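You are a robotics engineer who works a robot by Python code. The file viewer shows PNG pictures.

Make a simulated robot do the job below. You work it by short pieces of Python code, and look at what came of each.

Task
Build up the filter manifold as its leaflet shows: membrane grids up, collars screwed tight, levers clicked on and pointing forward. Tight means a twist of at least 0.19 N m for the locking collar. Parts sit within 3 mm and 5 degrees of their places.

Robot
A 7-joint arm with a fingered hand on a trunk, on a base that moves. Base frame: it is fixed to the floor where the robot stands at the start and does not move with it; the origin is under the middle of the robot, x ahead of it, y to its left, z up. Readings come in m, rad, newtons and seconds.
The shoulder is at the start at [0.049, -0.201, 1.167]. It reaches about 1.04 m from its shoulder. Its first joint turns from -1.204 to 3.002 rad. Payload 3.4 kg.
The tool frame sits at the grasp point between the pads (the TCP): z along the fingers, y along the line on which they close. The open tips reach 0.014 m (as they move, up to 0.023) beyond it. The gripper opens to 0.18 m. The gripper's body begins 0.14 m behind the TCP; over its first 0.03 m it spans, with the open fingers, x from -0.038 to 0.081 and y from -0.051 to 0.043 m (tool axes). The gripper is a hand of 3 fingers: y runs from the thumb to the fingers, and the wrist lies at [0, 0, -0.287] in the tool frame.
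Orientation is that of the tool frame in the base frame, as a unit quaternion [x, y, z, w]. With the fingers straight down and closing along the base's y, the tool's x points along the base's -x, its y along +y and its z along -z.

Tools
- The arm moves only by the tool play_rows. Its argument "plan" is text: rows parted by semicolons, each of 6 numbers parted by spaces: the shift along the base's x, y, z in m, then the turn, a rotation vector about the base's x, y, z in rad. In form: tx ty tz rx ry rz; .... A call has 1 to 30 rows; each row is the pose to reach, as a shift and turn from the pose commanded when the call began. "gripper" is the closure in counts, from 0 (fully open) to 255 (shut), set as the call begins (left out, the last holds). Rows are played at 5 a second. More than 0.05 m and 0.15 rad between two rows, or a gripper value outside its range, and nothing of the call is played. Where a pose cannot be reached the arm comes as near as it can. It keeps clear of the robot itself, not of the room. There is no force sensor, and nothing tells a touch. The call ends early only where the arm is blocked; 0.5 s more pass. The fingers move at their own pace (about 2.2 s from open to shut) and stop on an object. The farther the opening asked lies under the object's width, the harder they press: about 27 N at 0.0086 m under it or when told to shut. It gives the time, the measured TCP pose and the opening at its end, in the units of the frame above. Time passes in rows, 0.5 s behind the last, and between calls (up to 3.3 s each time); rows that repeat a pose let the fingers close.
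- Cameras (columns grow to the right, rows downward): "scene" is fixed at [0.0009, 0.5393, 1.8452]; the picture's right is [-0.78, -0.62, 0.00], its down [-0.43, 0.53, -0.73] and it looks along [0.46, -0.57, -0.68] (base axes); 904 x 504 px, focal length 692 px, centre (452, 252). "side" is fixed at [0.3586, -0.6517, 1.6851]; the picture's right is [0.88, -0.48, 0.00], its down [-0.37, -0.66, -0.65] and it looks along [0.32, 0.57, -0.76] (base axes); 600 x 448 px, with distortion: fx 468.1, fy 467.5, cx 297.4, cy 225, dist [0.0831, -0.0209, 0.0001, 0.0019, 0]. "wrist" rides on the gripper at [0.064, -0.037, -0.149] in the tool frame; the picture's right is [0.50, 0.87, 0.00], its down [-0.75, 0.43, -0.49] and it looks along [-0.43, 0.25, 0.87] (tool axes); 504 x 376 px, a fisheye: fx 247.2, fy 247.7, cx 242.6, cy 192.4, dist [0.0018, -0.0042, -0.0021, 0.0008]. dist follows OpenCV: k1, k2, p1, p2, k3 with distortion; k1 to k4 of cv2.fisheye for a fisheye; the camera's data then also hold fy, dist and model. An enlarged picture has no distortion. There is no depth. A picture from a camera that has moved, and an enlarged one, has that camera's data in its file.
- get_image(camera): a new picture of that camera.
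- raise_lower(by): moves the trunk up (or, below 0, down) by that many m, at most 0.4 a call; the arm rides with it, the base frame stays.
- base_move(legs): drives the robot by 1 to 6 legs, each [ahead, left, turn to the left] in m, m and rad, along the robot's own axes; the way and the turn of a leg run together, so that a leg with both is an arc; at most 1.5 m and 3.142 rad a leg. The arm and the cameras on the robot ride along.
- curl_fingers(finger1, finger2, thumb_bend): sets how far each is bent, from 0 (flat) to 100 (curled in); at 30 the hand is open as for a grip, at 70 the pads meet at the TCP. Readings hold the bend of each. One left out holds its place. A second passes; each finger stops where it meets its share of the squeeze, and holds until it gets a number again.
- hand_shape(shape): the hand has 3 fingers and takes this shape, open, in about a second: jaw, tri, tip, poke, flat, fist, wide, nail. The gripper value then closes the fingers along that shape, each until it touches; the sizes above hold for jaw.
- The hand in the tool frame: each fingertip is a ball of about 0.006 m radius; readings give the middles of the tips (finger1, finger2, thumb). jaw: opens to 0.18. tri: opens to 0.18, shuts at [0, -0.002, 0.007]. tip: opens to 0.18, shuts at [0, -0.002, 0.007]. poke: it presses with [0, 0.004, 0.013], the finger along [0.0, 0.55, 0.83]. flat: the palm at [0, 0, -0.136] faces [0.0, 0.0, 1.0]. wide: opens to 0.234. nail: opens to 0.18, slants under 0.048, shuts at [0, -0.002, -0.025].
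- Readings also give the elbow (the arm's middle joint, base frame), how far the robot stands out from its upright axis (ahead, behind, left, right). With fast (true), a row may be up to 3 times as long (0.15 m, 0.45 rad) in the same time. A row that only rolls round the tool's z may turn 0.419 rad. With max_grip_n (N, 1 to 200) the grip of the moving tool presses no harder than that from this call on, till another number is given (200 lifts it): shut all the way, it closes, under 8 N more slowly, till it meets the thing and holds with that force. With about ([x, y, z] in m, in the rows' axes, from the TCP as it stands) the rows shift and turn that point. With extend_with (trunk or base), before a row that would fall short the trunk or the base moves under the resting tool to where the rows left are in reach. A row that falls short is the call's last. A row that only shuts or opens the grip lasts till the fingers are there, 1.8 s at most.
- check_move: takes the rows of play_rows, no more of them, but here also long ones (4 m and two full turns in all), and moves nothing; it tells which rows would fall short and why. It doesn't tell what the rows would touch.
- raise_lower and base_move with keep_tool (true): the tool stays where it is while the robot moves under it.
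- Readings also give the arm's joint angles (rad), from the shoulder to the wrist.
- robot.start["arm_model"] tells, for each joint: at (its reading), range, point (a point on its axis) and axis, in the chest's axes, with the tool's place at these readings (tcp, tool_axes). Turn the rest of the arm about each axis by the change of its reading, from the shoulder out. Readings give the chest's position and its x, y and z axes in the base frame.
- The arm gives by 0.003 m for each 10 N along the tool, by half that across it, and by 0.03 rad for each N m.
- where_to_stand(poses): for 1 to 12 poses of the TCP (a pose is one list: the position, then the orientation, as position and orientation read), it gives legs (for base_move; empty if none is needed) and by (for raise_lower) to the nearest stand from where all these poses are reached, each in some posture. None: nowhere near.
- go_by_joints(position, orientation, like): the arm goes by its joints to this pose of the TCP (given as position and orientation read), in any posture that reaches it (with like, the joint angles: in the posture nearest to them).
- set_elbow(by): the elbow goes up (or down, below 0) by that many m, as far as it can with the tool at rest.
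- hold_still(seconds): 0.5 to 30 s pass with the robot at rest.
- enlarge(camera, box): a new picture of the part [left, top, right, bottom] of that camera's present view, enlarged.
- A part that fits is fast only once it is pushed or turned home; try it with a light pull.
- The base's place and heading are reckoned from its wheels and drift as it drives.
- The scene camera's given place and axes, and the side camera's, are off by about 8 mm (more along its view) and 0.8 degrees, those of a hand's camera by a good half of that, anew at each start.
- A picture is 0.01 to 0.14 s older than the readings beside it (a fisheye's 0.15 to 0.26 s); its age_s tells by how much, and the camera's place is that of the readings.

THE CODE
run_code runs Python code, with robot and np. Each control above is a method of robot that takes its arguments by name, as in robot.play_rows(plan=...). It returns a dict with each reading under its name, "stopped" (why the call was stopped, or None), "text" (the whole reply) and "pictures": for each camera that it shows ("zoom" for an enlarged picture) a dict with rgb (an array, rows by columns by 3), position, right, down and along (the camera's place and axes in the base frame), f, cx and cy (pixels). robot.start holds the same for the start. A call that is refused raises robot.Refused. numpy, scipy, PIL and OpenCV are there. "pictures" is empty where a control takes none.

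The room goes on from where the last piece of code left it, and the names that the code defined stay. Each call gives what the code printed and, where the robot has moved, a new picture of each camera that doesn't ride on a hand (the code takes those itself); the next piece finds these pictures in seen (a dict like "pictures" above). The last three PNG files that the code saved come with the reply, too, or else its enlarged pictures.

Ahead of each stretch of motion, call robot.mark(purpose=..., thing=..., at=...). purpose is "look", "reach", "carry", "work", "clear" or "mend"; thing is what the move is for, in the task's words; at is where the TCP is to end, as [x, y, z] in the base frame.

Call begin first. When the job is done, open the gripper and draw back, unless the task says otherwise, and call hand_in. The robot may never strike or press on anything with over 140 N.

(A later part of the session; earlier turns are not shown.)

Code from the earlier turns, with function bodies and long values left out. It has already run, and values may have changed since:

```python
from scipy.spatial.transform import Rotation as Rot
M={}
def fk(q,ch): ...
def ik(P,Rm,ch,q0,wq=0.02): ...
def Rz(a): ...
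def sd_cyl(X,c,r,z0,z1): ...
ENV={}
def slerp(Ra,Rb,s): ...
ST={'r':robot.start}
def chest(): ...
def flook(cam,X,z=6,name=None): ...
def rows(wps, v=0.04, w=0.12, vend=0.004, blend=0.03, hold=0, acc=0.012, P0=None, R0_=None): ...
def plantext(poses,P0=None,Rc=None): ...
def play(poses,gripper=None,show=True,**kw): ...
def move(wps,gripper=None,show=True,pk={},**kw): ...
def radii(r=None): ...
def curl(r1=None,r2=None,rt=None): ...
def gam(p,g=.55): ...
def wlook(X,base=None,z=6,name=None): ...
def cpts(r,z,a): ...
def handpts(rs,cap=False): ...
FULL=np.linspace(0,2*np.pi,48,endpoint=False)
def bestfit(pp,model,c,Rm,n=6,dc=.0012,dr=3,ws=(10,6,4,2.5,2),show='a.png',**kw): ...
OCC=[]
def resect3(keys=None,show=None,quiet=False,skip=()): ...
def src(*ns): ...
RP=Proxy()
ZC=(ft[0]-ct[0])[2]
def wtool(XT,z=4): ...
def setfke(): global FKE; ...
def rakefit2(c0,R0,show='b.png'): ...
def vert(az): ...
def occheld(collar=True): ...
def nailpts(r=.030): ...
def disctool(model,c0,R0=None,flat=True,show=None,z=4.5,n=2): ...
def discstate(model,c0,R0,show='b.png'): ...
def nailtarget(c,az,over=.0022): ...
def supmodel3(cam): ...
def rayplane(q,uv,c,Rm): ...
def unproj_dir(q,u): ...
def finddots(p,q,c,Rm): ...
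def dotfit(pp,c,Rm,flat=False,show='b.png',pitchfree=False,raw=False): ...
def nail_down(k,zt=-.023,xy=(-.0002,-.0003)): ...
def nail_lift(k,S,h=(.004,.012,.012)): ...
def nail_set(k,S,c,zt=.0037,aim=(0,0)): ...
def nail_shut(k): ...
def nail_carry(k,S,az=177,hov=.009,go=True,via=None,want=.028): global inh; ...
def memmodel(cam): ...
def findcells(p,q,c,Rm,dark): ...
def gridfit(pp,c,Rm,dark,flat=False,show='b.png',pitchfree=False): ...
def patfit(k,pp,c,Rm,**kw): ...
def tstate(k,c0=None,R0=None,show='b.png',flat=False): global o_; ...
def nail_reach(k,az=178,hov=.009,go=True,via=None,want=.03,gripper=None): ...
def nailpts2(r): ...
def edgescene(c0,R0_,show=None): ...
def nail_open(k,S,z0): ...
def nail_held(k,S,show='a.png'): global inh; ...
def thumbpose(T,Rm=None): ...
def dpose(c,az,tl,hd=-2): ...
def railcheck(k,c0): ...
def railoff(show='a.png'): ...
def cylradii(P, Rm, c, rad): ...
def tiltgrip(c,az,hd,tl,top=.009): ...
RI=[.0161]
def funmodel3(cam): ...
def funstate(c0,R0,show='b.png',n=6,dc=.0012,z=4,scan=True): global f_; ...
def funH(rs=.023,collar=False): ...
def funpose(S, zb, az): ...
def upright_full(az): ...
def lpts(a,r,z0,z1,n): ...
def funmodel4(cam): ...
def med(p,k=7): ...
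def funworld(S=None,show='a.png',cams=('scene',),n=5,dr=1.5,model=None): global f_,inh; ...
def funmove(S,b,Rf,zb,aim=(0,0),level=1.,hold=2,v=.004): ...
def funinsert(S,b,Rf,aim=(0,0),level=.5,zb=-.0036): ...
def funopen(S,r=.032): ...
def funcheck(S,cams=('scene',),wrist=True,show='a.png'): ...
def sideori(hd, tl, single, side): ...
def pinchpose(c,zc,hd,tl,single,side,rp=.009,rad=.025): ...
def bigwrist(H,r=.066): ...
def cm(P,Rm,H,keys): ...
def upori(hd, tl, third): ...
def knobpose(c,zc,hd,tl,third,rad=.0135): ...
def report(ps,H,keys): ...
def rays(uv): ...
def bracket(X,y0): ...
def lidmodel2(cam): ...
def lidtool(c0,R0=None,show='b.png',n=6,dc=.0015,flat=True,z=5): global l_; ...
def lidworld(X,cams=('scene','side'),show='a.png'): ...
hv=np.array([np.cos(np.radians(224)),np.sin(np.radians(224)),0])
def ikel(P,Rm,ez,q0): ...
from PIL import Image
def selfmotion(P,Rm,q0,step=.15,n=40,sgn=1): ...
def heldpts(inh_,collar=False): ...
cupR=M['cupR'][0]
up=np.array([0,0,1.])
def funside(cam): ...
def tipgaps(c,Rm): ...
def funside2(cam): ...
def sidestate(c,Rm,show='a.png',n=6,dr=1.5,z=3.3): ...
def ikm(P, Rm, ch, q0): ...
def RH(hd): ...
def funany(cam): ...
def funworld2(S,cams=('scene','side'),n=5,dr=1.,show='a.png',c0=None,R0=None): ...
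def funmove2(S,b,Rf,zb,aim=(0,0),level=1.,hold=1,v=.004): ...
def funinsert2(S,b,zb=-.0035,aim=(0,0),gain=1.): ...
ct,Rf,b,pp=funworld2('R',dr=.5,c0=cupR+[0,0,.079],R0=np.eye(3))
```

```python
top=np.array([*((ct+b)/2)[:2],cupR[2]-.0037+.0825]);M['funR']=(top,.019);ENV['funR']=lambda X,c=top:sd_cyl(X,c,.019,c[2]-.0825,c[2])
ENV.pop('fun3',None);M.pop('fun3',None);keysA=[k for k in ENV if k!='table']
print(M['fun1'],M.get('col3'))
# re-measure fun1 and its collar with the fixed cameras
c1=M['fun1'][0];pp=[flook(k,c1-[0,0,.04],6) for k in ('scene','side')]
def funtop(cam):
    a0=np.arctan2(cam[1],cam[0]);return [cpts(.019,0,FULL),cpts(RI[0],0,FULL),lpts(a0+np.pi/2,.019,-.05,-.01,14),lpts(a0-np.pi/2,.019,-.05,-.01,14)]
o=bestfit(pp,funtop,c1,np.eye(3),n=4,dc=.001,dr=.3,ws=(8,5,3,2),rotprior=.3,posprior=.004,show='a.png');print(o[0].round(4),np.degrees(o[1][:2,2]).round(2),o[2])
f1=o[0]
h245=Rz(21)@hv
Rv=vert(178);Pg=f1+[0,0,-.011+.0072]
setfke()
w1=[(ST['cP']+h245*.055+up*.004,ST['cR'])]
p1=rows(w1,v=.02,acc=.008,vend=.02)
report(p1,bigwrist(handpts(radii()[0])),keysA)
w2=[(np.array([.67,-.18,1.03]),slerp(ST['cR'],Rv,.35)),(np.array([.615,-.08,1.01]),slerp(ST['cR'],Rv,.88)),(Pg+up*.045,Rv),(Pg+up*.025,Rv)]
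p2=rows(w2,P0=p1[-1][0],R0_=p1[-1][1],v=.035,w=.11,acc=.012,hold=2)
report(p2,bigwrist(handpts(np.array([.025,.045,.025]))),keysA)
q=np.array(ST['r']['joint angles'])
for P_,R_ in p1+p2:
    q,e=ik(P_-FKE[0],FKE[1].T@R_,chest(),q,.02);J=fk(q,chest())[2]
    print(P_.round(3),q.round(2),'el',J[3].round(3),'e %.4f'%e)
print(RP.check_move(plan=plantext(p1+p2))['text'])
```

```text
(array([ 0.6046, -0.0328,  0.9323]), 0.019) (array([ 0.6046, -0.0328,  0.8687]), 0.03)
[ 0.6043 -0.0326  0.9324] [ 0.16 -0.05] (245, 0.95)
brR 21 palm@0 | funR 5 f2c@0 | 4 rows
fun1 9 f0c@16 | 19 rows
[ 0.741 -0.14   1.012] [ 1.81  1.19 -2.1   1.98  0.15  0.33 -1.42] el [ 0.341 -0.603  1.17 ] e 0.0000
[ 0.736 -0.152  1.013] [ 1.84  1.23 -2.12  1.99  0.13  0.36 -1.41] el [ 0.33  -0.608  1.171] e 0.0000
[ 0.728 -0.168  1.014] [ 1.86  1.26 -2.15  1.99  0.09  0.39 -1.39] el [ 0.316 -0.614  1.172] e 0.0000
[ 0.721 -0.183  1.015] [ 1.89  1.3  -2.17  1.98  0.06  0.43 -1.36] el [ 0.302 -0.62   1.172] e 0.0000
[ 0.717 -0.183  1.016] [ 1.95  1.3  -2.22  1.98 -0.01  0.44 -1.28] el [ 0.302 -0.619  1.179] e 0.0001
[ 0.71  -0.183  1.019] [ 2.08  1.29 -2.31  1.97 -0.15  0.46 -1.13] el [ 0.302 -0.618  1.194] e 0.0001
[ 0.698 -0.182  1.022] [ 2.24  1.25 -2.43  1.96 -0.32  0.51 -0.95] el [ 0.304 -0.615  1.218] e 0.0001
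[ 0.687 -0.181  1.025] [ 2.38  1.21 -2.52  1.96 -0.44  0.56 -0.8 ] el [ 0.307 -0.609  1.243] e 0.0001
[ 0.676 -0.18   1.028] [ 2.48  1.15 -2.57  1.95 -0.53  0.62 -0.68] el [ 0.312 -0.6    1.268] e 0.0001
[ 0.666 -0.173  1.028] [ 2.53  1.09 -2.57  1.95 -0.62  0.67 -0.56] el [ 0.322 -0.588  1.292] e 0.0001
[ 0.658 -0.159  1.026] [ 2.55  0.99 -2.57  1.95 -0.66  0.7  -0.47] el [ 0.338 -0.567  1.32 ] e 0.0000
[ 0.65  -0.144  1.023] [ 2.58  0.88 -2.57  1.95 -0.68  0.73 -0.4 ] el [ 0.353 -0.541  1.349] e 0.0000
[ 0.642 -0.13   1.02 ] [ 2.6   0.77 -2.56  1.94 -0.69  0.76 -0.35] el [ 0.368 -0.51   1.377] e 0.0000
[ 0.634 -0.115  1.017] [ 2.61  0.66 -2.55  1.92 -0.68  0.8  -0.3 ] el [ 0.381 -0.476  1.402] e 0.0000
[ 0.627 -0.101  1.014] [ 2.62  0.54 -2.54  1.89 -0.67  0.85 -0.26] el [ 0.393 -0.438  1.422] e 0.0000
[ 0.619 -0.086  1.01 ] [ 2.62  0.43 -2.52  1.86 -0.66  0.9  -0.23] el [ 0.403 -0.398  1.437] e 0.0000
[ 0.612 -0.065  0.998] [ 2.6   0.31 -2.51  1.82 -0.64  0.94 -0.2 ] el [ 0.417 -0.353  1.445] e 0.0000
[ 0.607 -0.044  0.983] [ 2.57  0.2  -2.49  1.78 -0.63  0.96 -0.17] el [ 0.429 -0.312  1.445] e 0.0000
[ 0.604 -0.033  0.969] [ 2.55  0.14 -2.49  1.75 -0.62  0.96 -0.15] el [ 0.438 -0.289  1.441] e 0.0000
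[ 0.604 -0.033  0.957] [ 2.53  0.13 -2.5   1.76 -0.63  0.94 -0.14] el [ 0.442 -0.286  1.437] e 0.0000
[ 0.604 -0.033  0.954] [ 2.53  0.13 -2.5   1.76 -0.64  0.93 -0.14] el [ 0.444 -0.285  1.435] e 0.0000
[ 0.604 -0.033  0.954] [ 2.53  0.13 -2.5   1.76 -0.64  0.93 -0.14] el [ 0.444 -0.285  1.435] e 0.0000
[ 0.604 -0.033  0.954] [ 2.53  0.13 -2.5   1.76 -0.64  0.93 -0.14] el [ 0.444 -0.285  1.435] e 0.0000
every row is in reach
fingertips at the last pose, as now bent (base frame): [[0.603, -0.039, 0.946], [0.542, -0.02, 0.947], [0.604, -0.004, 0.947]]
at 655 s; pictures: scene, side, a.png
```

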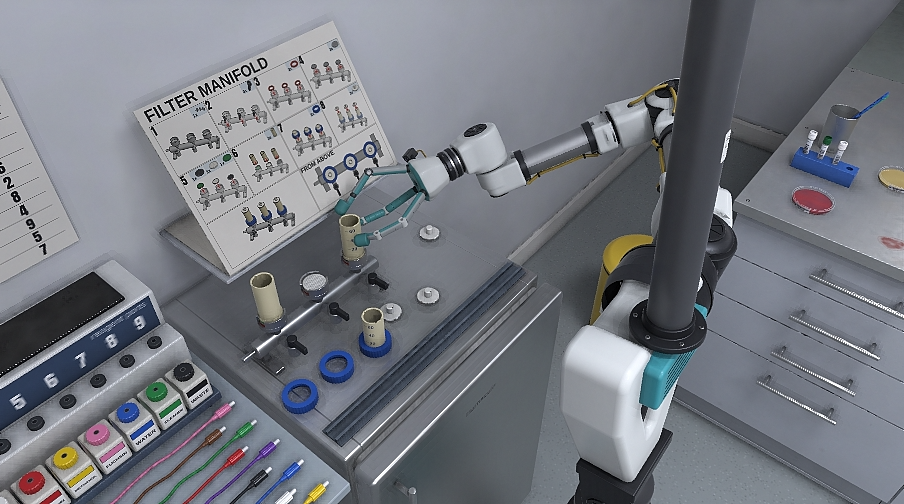

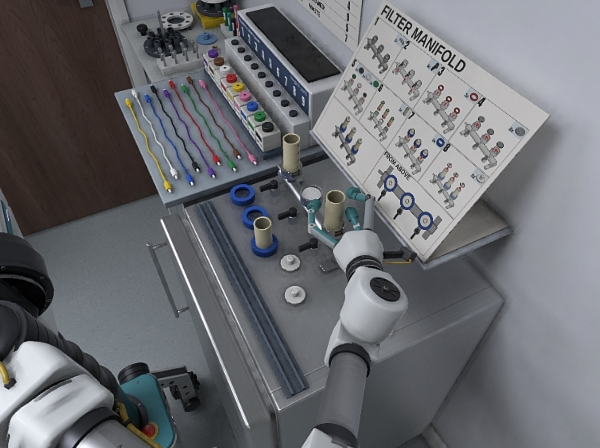

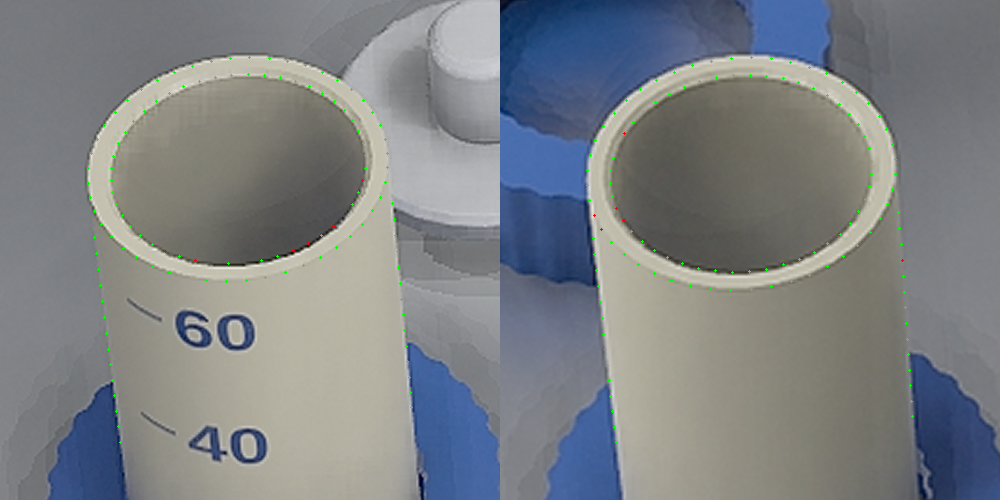

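```python
play(p1)
RP.mark(purpose='reach',thing='last funnel (with its collar on it)',at=[float(v) for v in Pg])
w2[-1]=(Pg+up*.028,Rv)
p2=rows(w2,v=.035,w=.11,acc=.014,hold=2)
r=play(p2,gripper=185);print(radii(),r['elbow'])
OCC[:]=[];resect3()
print(ST['tP']-ST['cP'])
o=funstate(ST['cR'].T@(f1-ST['cP']),ST['cR'].T,scan=False)
```

```text
t 656.7 stop None P [ 0.7204 -0.184   1.0169] open 0.0196 bend [64.0, 50.0, 64.0] q [1.87, 1.29, -2.17, 1.97, 0.08, 0.44, -1.38] | err mm [-0.6 -0.7  1.7] deg [ 0.24  0.07 -0.08]
t 660.4 stop None P [ 0.606  -0.0332  0.9583] open 0.0488 bend [59.0, 59.0, 59.0] q [2.3, 0.3, -2.18, 1.71, -0.98, 1.18, 0.09] | err mm [ 1.7 -0.6  1.7] deg [-0.14 -0.08 -0.15]
(array([0.0315, 0.0318, 0.0305]), array([0.0059, 0.0074, 0.0069])) [0.4832, -0.3465, 1.37]
resect 0.88 ['lid1 44/48', 'cupL 35/46', 'lid2 41/42'] true-cmd mm [ 0.  -0.1  2.3] deg [-0.27  0.11 -0.08] true-read [-1.7  0.5  0.6]
[ 0.     -0.0001  0.0023]
t 660.4 rim in tool [ 0.5 -0.7 23.4] axis in tool deg [-1.   1.3] world [1.5 0.5] tips below rim [-17.5 -15.1 -17.1] (94, 0.65)
at 660 s; pictures: scene, side, b.png
```

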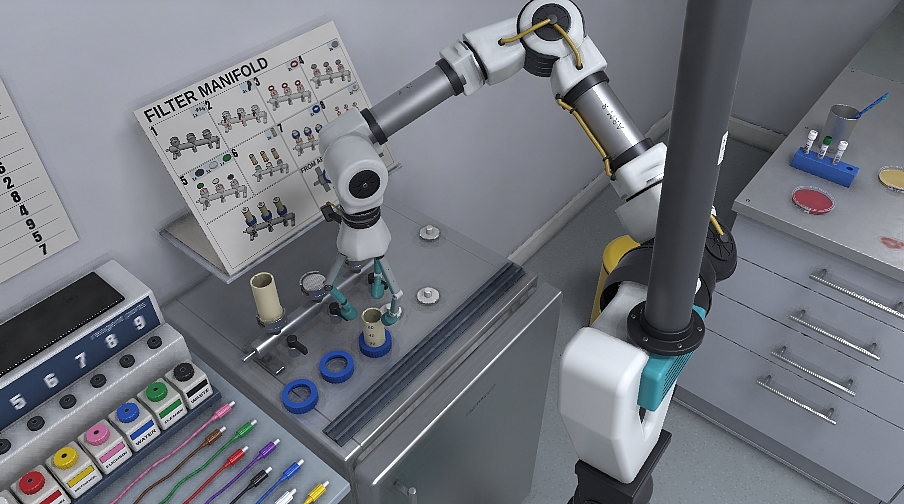

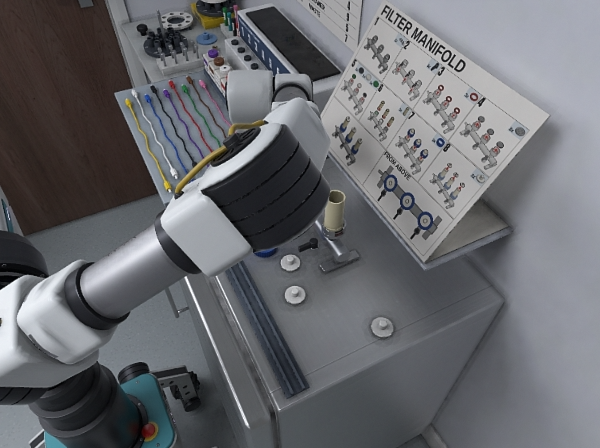

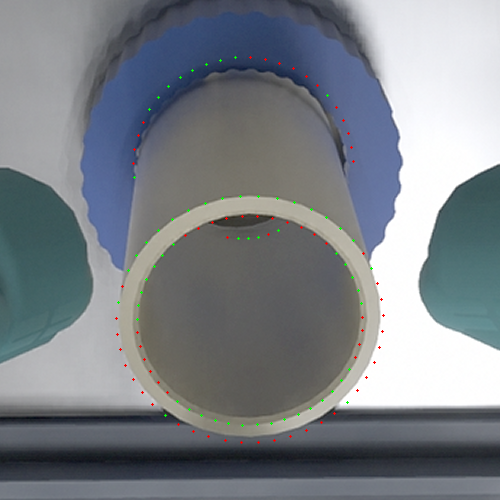

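```python
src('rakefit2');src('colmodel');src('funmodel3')
def rimfit(c0,R0,show='b.png',z=4):
    p=wtool(c0+R0@[0,0,-.01],z);rimm=lambda cam:[cpts(.019,0,FULL),cpts(RI[0],0,FULL)]
    o=bestfit([p],rimm,np.array(c0),R0,n=6,dc=.0012,dr=1e-4,ws=(8,5,3,2),rotprior=1e-4,posprior=.004,show=show)
    tp=(np.array(ST['r']['fingertips'])-o[0])@o[1];print('rim in tool',(o[0]*1000).round(1),o[2],tipgaps(o[0],o[1]));return o
print(ST['tR'].T@(f1-ST['tP']))
o=rimfit(ST['tR'].T@(f1-ST['tP']),ST['tR'].T)
```

```text
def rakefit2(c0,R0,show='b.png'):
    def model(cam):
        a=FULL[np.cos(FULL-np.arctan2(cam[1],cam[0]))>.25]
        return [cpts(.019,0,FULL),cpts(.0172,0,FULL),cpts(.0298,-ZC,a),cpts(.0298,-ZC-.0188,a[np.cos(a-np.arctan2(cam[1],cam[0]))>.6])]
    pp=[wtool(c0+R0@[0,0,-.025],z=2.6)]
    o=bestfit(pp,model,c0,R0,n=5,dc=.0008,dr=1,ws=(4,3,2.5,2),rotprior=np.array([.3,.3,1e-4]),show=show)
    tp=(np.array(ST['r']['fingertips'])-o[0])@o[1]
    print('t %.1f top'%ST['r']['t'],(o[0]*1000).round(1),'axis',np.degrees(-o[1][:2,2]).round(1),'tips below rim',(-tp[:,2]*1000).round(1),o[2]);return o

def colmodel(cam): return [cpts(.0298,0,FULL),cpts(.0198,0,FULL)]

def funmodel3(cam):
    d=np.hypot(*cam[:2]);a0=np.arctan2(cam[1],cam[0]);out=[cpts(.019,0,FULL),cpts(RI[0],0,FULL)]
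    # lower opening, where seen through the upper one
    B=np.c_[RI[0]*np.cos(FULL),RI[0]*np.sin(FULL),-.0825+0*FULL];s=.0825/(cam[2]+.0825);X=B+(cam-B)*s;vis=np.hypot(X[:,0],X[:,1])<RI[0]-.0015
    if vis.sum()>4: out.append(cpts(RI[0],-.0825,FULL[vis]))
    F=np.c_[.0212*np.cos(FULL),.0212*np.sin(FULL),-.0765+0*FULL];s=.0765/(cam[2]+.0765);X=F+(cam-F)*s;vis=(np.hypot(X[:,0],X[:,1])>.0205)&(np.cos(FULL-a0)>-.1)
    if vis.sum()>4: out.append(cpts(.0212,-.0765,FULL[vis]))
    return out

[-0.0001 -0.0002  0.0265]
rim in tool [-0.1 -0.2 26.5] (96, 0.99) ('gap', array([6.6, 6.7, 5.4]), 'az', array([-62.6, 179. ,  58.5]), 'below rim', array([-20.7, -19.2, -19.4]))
at 660 s; pictures: b.png
```

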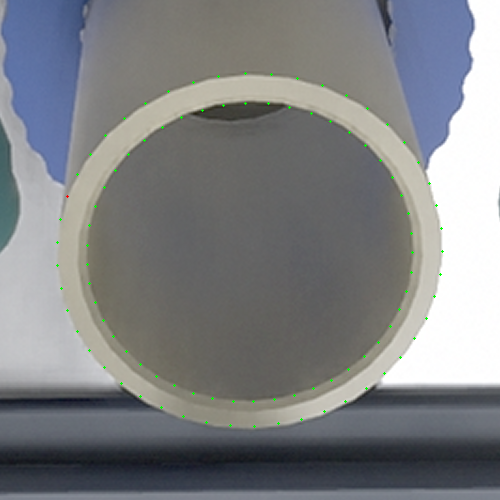

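```python
Pg=ST['cP']+ST['cR']@np.array([o[0][0],o[0][1],0])-up*(.0198+.011)
move([(Pg,Rv)],v=.012,acc=.006,vend=.003)
play([(Pg,Rv)],gripper=255,max_grip_n=10);print(radii())
o=rimfit(np.array([0,0,-.004]),ST['cR'].T)
```

```text
t 662.1 stop None P [ 0.6045 -0.0341  0.9265] open 0.0488 bend [59.0, 59.0, 59.0] q [2.26, 0.29, -2.2, 1.72, -1.03, 1.12, 0.12] | err mm [ 0.2 -1.8  0.7] deg [-0.14 -0.08 -0.15]
t 663.2 stop None P [ 0.6046 -0.0342  0.9265] open 0.0335 bend [62.0, 63.0, 63.0] q [2.26, 0.29, -2.2, 1.72, -1.03, 1.12, 0.12] | err mm [ 0.3 -1.9  0.7] deg [-0.14 -0.08 -0.15]
(array([0.0244, 0.022 , 0.0213]), array([0.0065, 0.0074, 0.0064]))
rim in tool [-0.   0.9 -6.3] (96, 0.79) ('gap', array([-0.9, -3.4, -2.8]), 'az', array([-58.5, 175.8,  58.7]), 'below rim', array([12.8, 13.7, 12.7]))
at 663 s; pictures: scene, side, b.png
```

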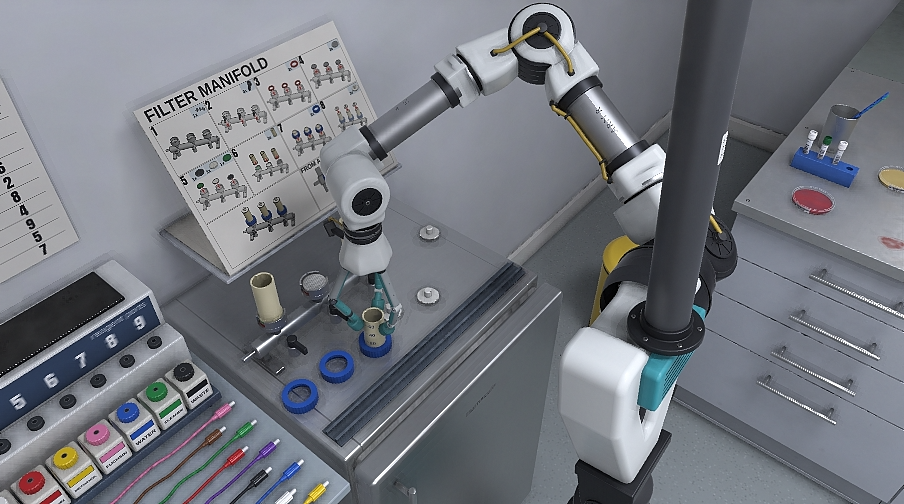

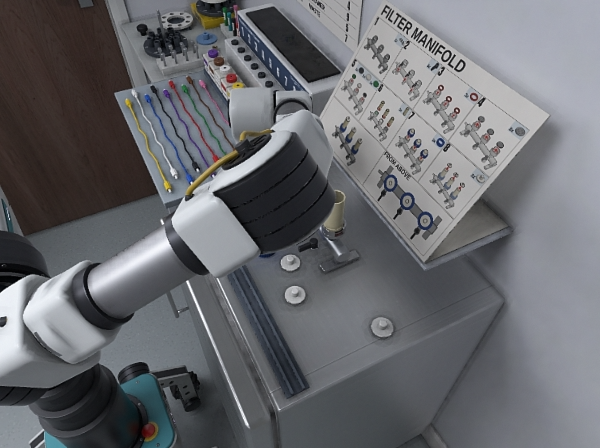

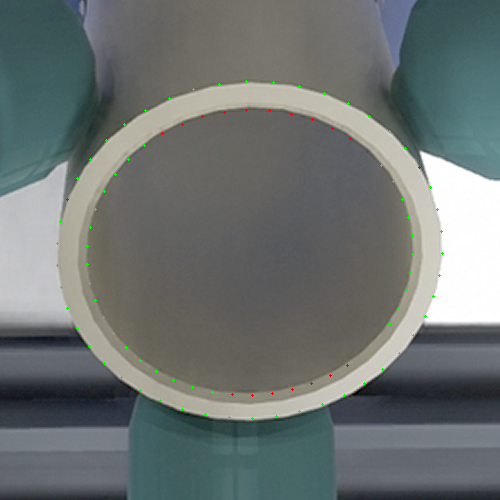

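```python
cupM=M['cupM'][0];inh=(np.array([0,.0005,-.005]),ST['cR'].T)
ENV.pop('fun1');ENV.pop('col3');keysA=[k for k in ENV if k!='table']
Pc=cupM+[0,0,.0885+.015]-Rv@inh[0]
RP.mark(purpose='carry',thing='funnel (with its collar) to cup M',at=[float(v) for v in Pc])
ps=rows([(Pg+up*.03,Rv),(np.array([.625,-.03,Pc[2]+.0]),Rv),(np.array([.69,-.023,Pc[2]+.006]),Rv),(Pc,Rv)],v=.028,acc=.005,vend=.003,hold=2)
report(ps,funH(.023,True),keysA)
play(ps);print(radii())
occheld(True);resect3()
o=rakefit2(inh[0],inh[1])
im=flook('scene',cupM+[0,0,.045],6);Image.fromarray(gam(im,.7)).save('/tmp/c.png')
```

```text
cupM 15 held@14 | col2 25 held@0 | lid1 27 held@0 | levM 10 held@4 | table2 -3 held@0 | 17 rows
t 666.7 stop None P [ 0.7337 -0.019   1.0513] open 0.033 bend [62.0, 63.0, 63.0] q [2.25, 0.16, -2.14, 1.13, -0.86, 1.46, -0.25] | err mm [ 0.5 -0.7  1.4] deg [-0.11  0.03 -0.15]
(array([0.0244, 0.0221, 0.0213]), array([0.0065, 0.0071, 0.0064]))
resect 0.83 ['cupR 26/34', 'lid1 25/32', 'cupL 29/32', 'lid2 25/28'] true-cmd mm [-0.6 -0.9  0.5] deg [-0.13  0.21 -0.13] true-read [-1.2 -0.2 -0.9]
t 666.7 top [ 0.5  0.6 -5.7] axis [-0.4 -0.4] tips below rim [12.  12.8 12.2] (103, 0.71)
at 667 s; pictures: scene, side, b.png, c.png
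```

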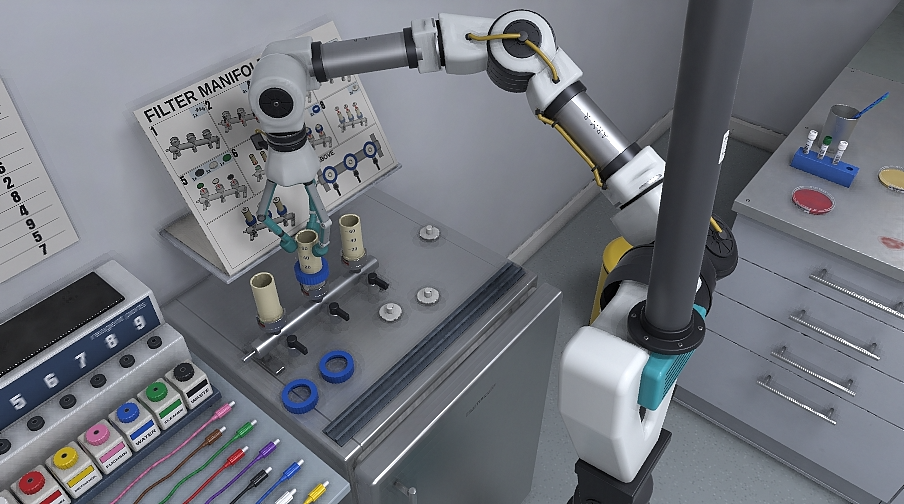

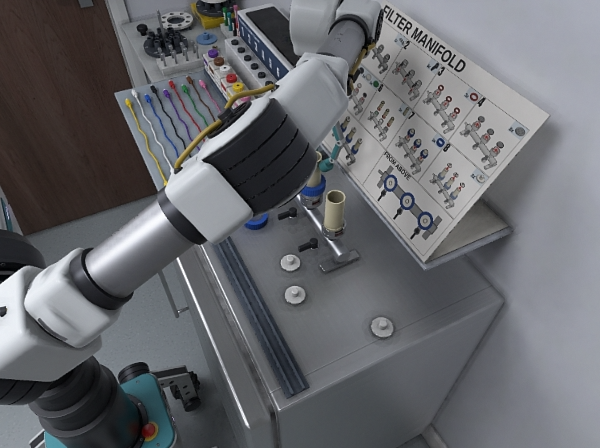

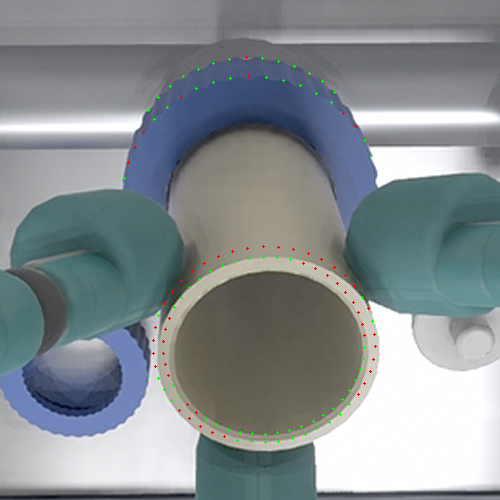

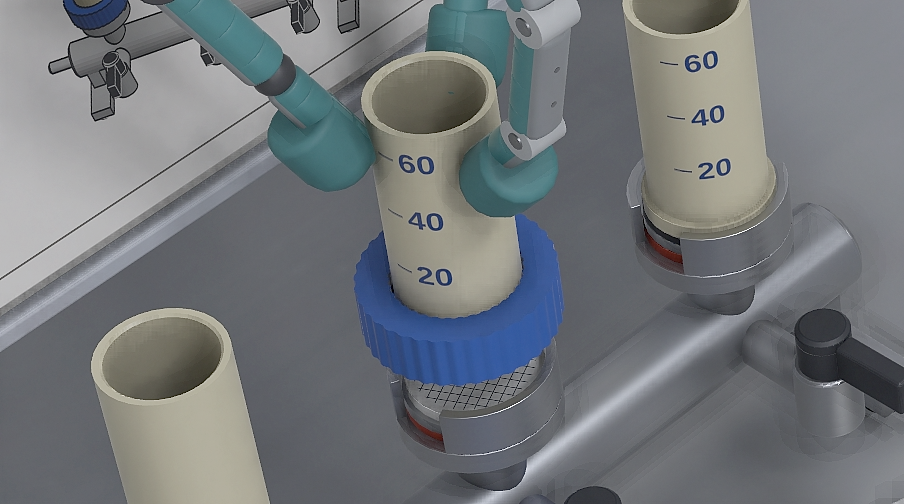

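```python
print(ZC)
def funcm(cam):
    a0=np.arctan2(cam[1],cam[0]);d=np.hypot(cam[0],cam[1]);da=np.arccos(min(.019/d,.9))
    if np.linalg.norm(cam)<.3: return [cpts(.019,0,FULL),cpts(RI[0],0,FULL),lpts(a0+da,.019,-.066,-.04,10),lpts(a0-da,.019,-.066,-.04,10)]
    return [cpts(.019,0,FULL),cpts(RI[0],0,FULL),lpts(a0+da,.019,-.066,-.03,16),lpts(a0-da,.019,-.066,-.03,16)]
def colm(cam):
    a0=np.arctan2(cam[1],cam[0]);cs=np.cos(FULL-a0)
    return [cpts(.0296,0,FULL[cs>-.55]),cpts(.0296,-.0188,FULL[cs>.25])]
def fcworld(S,cams=('scene','side'),wrist=True,c0=None,R0=None,zc=None):
    cup=M['cup'+S][0]
    if c0 is None: c0=ST['cP']+ST['cR']@inh[0];R0=ST['cR']@inh[1]
    pp=[flook(k,c0-R0[:,2]*.045,6) for k in cams]
    if wrist: pp=[med(wlook(c0-R0[:,2]*.025,z=3))]+pp
    o=bestfit(pp,funcm,c0,R0,n=6,dc=.001,dr=.7,ws=(9,6,4,2.5,2),rotprior=.3,posprior=.004,show='a.png')
    b=o[0]-o[1][:,2]*.0825
    print('t %.1f funnel tilt'%ST['r']['t'],np.degrees(o[1][:2,2]).round(2),o[2],'| top',((o[0]-cup)*1000).round(1),'| bottom',((b-cup)*1000).round(1))
    cc=o[0]-o[1][:,2]*ZC if zc is None else np.array([*b[:2],cup[2]+zc])
    oc=bestfit(pp,colm,cc,o[1],n=5,dc=.0008,dr=.5,ws=(7,5,3,2.5),rotprior=.05,posprior=.004,show='b.png')
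    print('collar tilt',np.degrees(oc[1][:2,2]).round(2),oc[2],'top',((oc[0]-cup)*1000).round(1),'bottom',((oc[0]-oc[1][:,2]*.0188-cup)*1000).round(1),'below funnel rim',((o[0]-oc[0])[2]*1000).round(1))
    return o[0],o[1],b,oc
ct,Rf,b,oc=fcworld('M')
```

```text
0.06972124618764464
t 666.7 funnel tilt [-0.94 -1.08] (279, 0.72) | top [ -0.9  -1.9 106.1] | bottom [ 0.4 -0.3 23.6]
collar tilt [-0.86 -1.05] (133, 0.72) top [-0.1 -0.7 36.5] bottom [ 0.2 -0.3 17.7] below funnel rim 69.6
at 667 s; pictures: a.png, b.png
```

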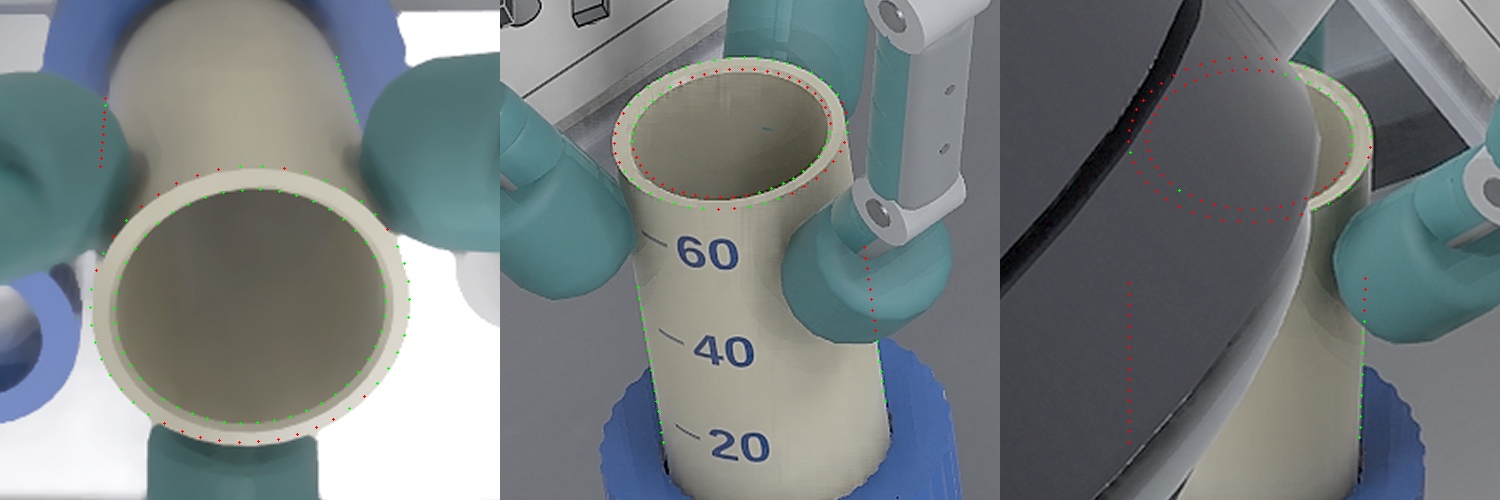

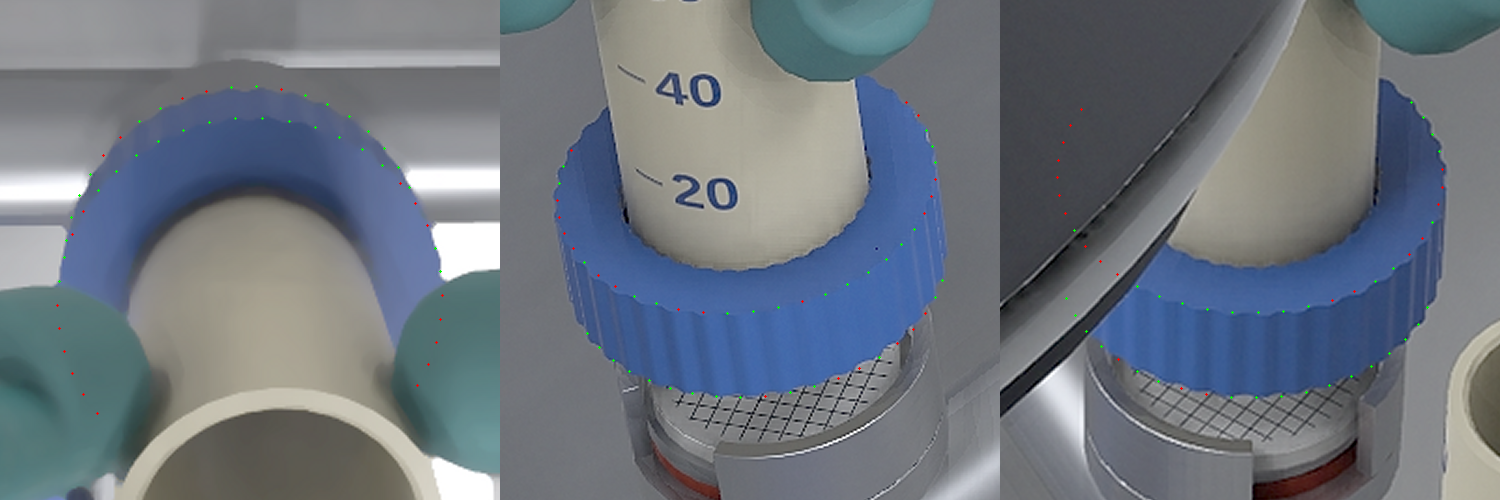

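```python
inh=(ST['cR'].T@(ct-ST['cP']),ST['cR'].T@Rf)
funmove2('M',b,Rf,.009,hold=2,v=.005)
occheld(True);resect3()
ct,Rf,b,oc=fcworld('M');inh=(ST['cR'].T@(ct-ST['cP']),ST['cR'].T@Rf)
```

```text
t 668.3 stop None P [ 0.735  -0.0181  1.0372] open 0.0332 bend [62.0, 63.0, 63.0] q [2.23, 0.14, -2.15, 1.12, -0.87, 1.46, -0.25] | err mm [ 1.  -1.5  2. ] deg [-0.03 -0.25 -0.15]
resect 0.77 ['lid1 24/39', 'cupR 27/33', 'cupL 27/32', 'lid2 27/32'] true-cmd mm [ 0.5 -0.5  1.4] deg [-0.05 -0.18 -0.11] true-read [-0.5  1.  -0.6]
t 668.3 funnel tilt [0.03 0.03] (281, 0.8) | top [ 0.8  0.3 92. ] | bottom [0.8 0.3 9.5]
collar tilt [-0.21  0.26] (133, 0.79) top [ 1.   0.3 22.3] bottom [1.1 0.2 3.5] below funnel rim 69.7
at 668 s; pictures: scene, side, a.png, b.png
```

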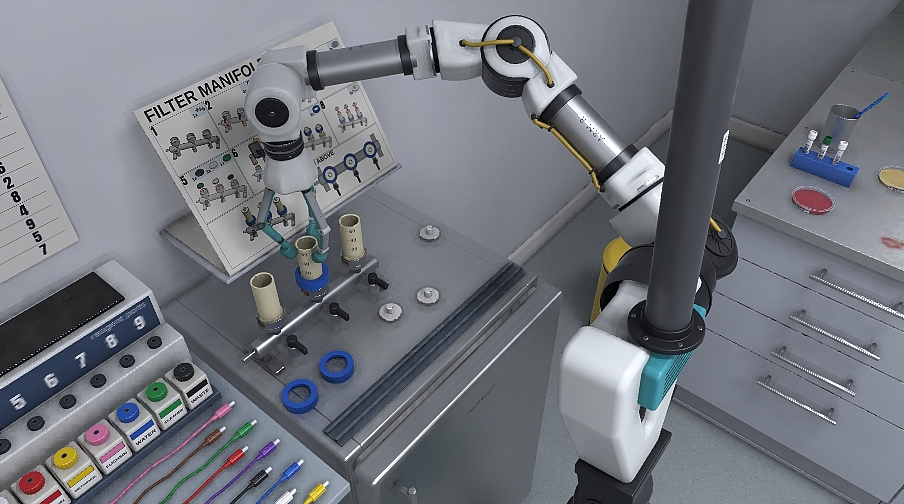

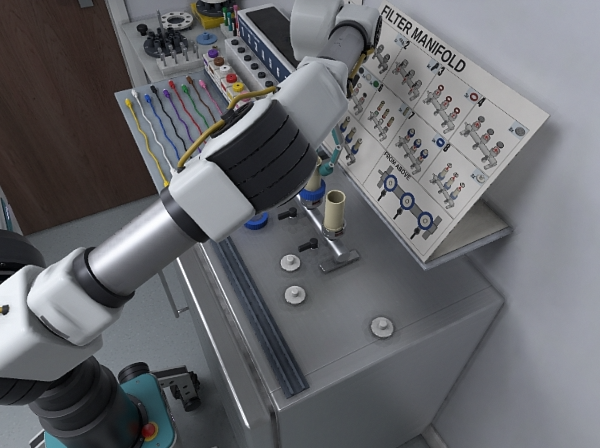

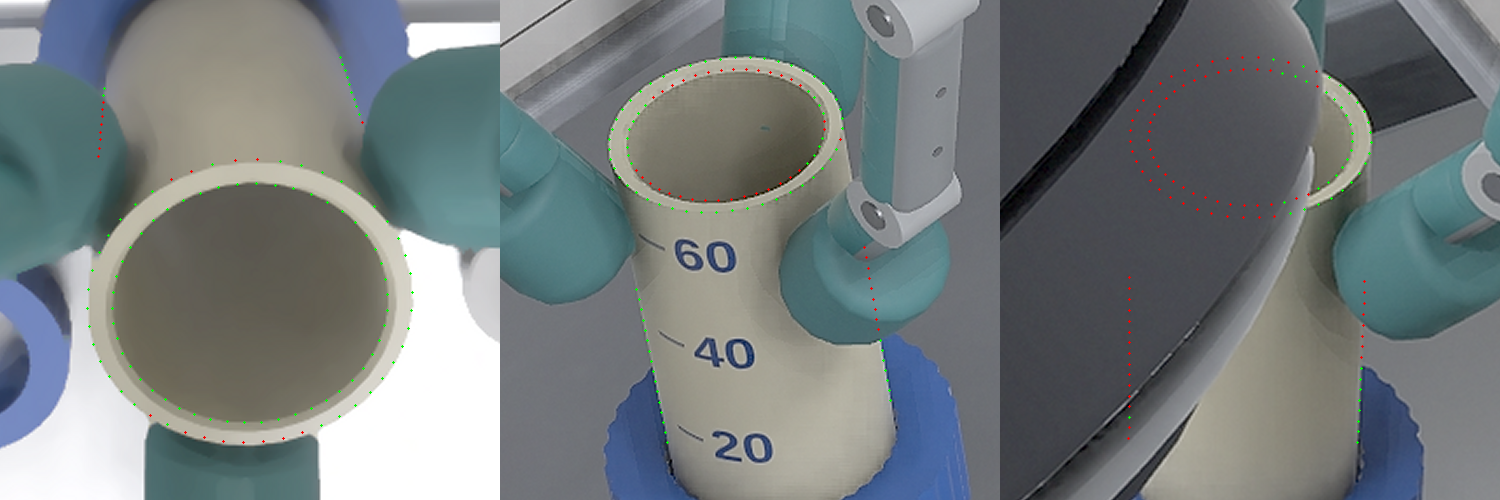

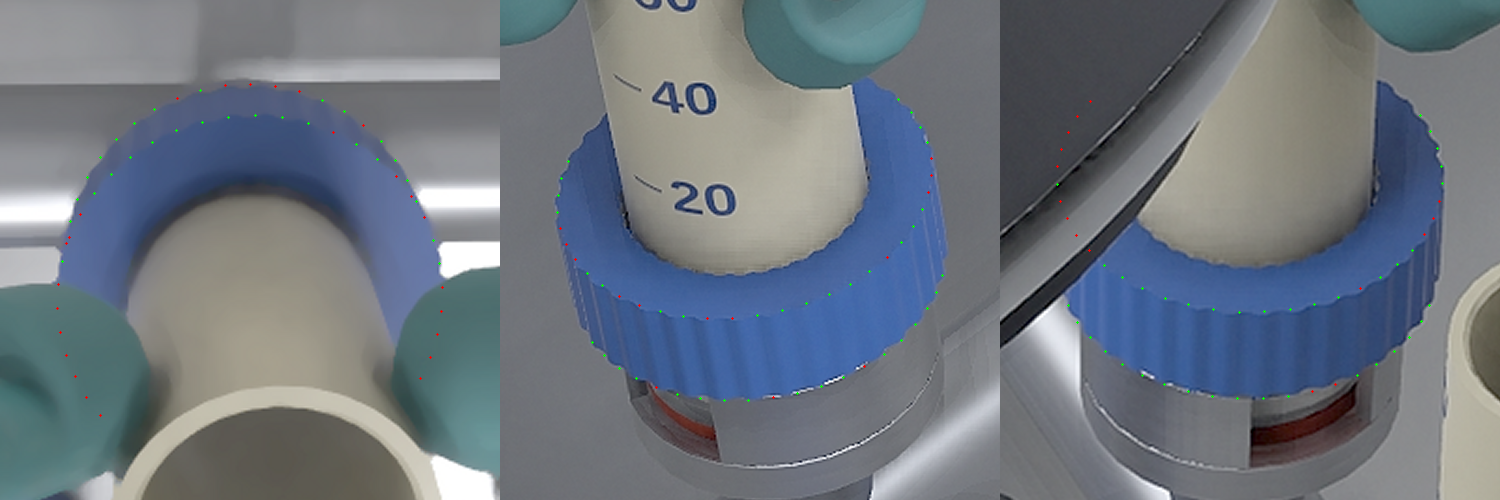

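```python
P0=ST['cP']-np.array([.0009,.0003,0])
play([(P0+up*z,ST['cR']) for z in (-.001,-.002,-.004,-.006,-.0075,-.0075,-.0075)])
occheld(True);resect3()
ct,Rf,b,oc=fcworld('M');inh=(ST['cR'].T@(ct-ST['cP']),ST['cR'].T@Rf)
```

```text
t 670.1 stop None P [ 0.7349 -0.0191  1.0284] open 0.0335 bend [62.0, 63.0, 63.0] q [2.22, 0.15, -2.15, 1.13, -0.88, 1.44, -0.24] | err mm [ 1.8 -2.2  0.7] deg [-0.06 -0.36 -0.25]
resect 0.68 ['lid1 26/43', 'cupR 13/33', 'cupL 28/32', 'lid2 28/31'] true-cmd mm [ 0.7 -1.6  1.5] deg [ 0.32 -0.05 -0.05] true-read [-1.1  0.6  0.8]
t 670.1 funnel tilt [ 0.12 -0.58] (254, 0.63) | top [-0.  -1.1 84.3] | bottom [-0.2 -0.3  1.8]
collar tilt [-0.27  0.59] (132, 0.73) top [ 0.4 -0.4 14.7] bottom [ 0.5 -0.6 -4.1] below funnel rim 69.5
at 670 s; pictures: scene, side, a.png, b.png
```

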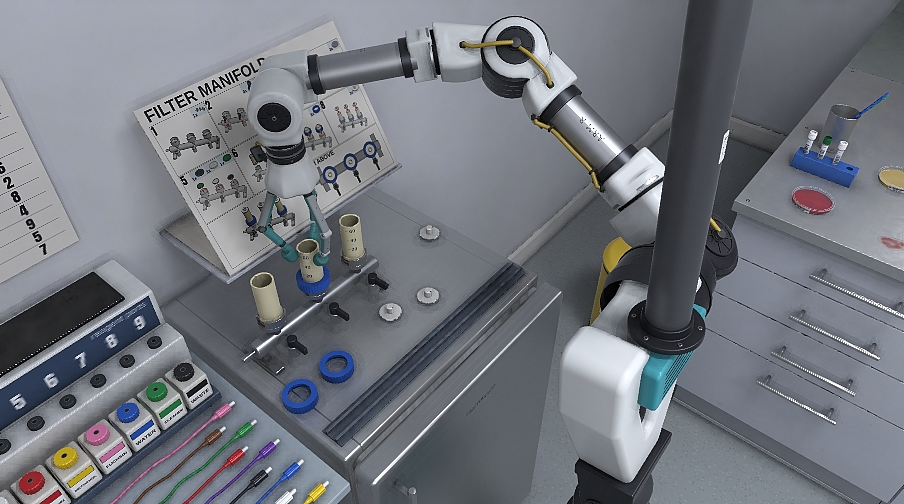

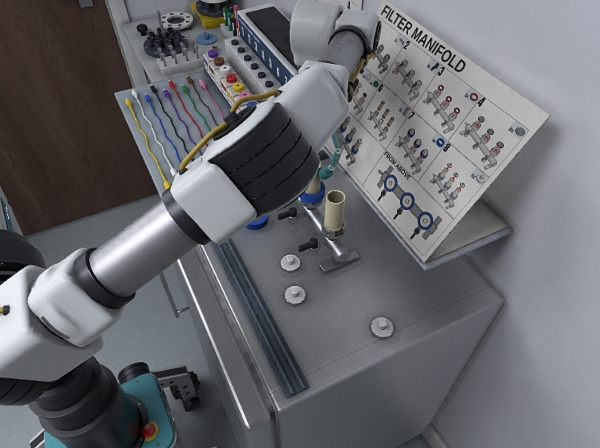

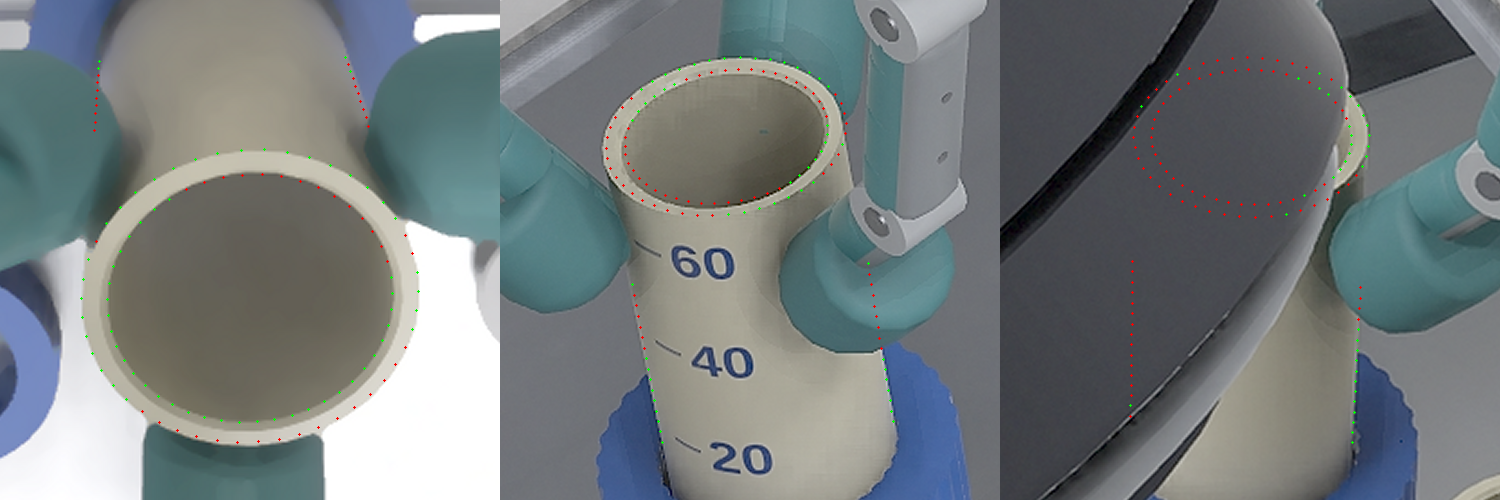

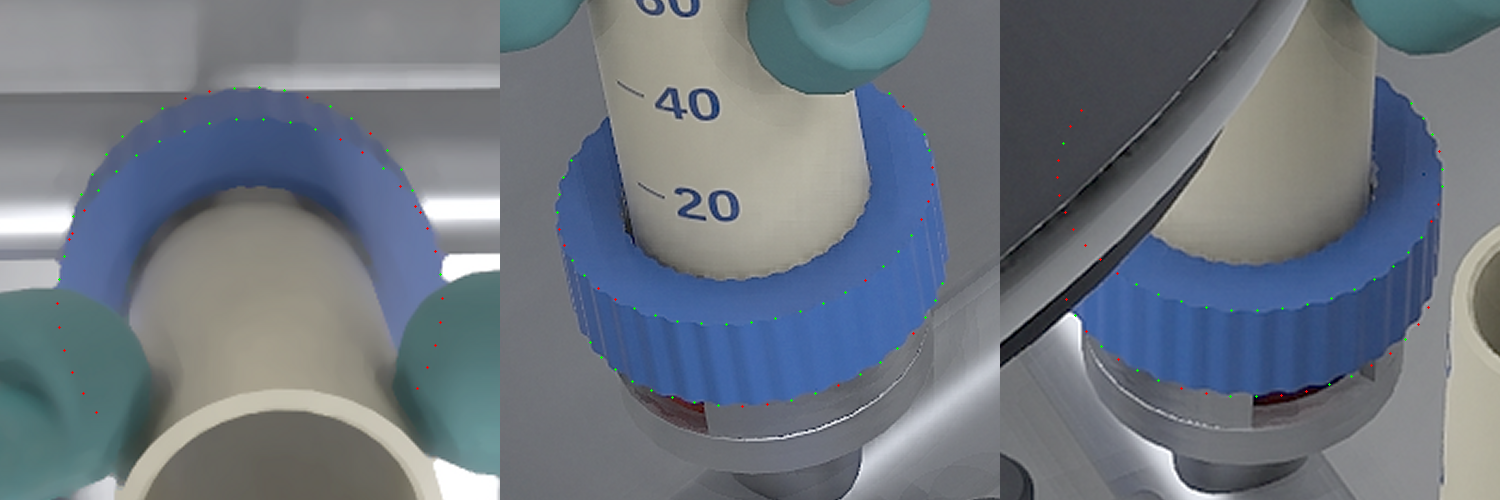

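```python
P0=ST['cP']+np.array([.0001,.0003,0])
play([(P0+up*z,ST['cR']) for z in (-.001,-.0025,-.004,-.0055,-.0055,-.0055)]);print(radii())
occheld(True);resect3()
ct,Rf,b,oc=fcworld('M',zc=.012)
```

```text
t 671.3 stop None P [ 0.7328 -0.0169  1.0238] open 0.0335 bend [62.0, 63.0, 63.0] q [2.21, 0.15, -2.15, 1.14, -0.88, 1.44, -0.23] | err mm [-0.4 -0.3  1.6] deg [-0.06 -0.36 -0.25]
(array([0.0244, 0.0221, 0.0213]), array([0.0065, 0.0071, 0.0064]))
resect 0.82 ['lid1 31/43', 'cupR 26/33', 'cupL 27/32', 'lid2 28/29'] true-cmd mm [-0.1 -0.6  1.1] deg [-0.02 -0.17 -0.08] true-read [ 0.3 -0.3 -0.5]
t 671.3 funnel tilt [ 0.07 -0.03] (277, 0.75) | top [-0.4  0.2 78.7] | bottom [-0.5  0.3 -3.8]
collar tilt [-0.09  0.05] (131, 0.82) top [ 0.2 -0.2 14.9] bottom [ 0.2 -0.2 -3.9] below funnel rim 63.8
at 671 s; pictures: scene, side, a.png, b.png
```

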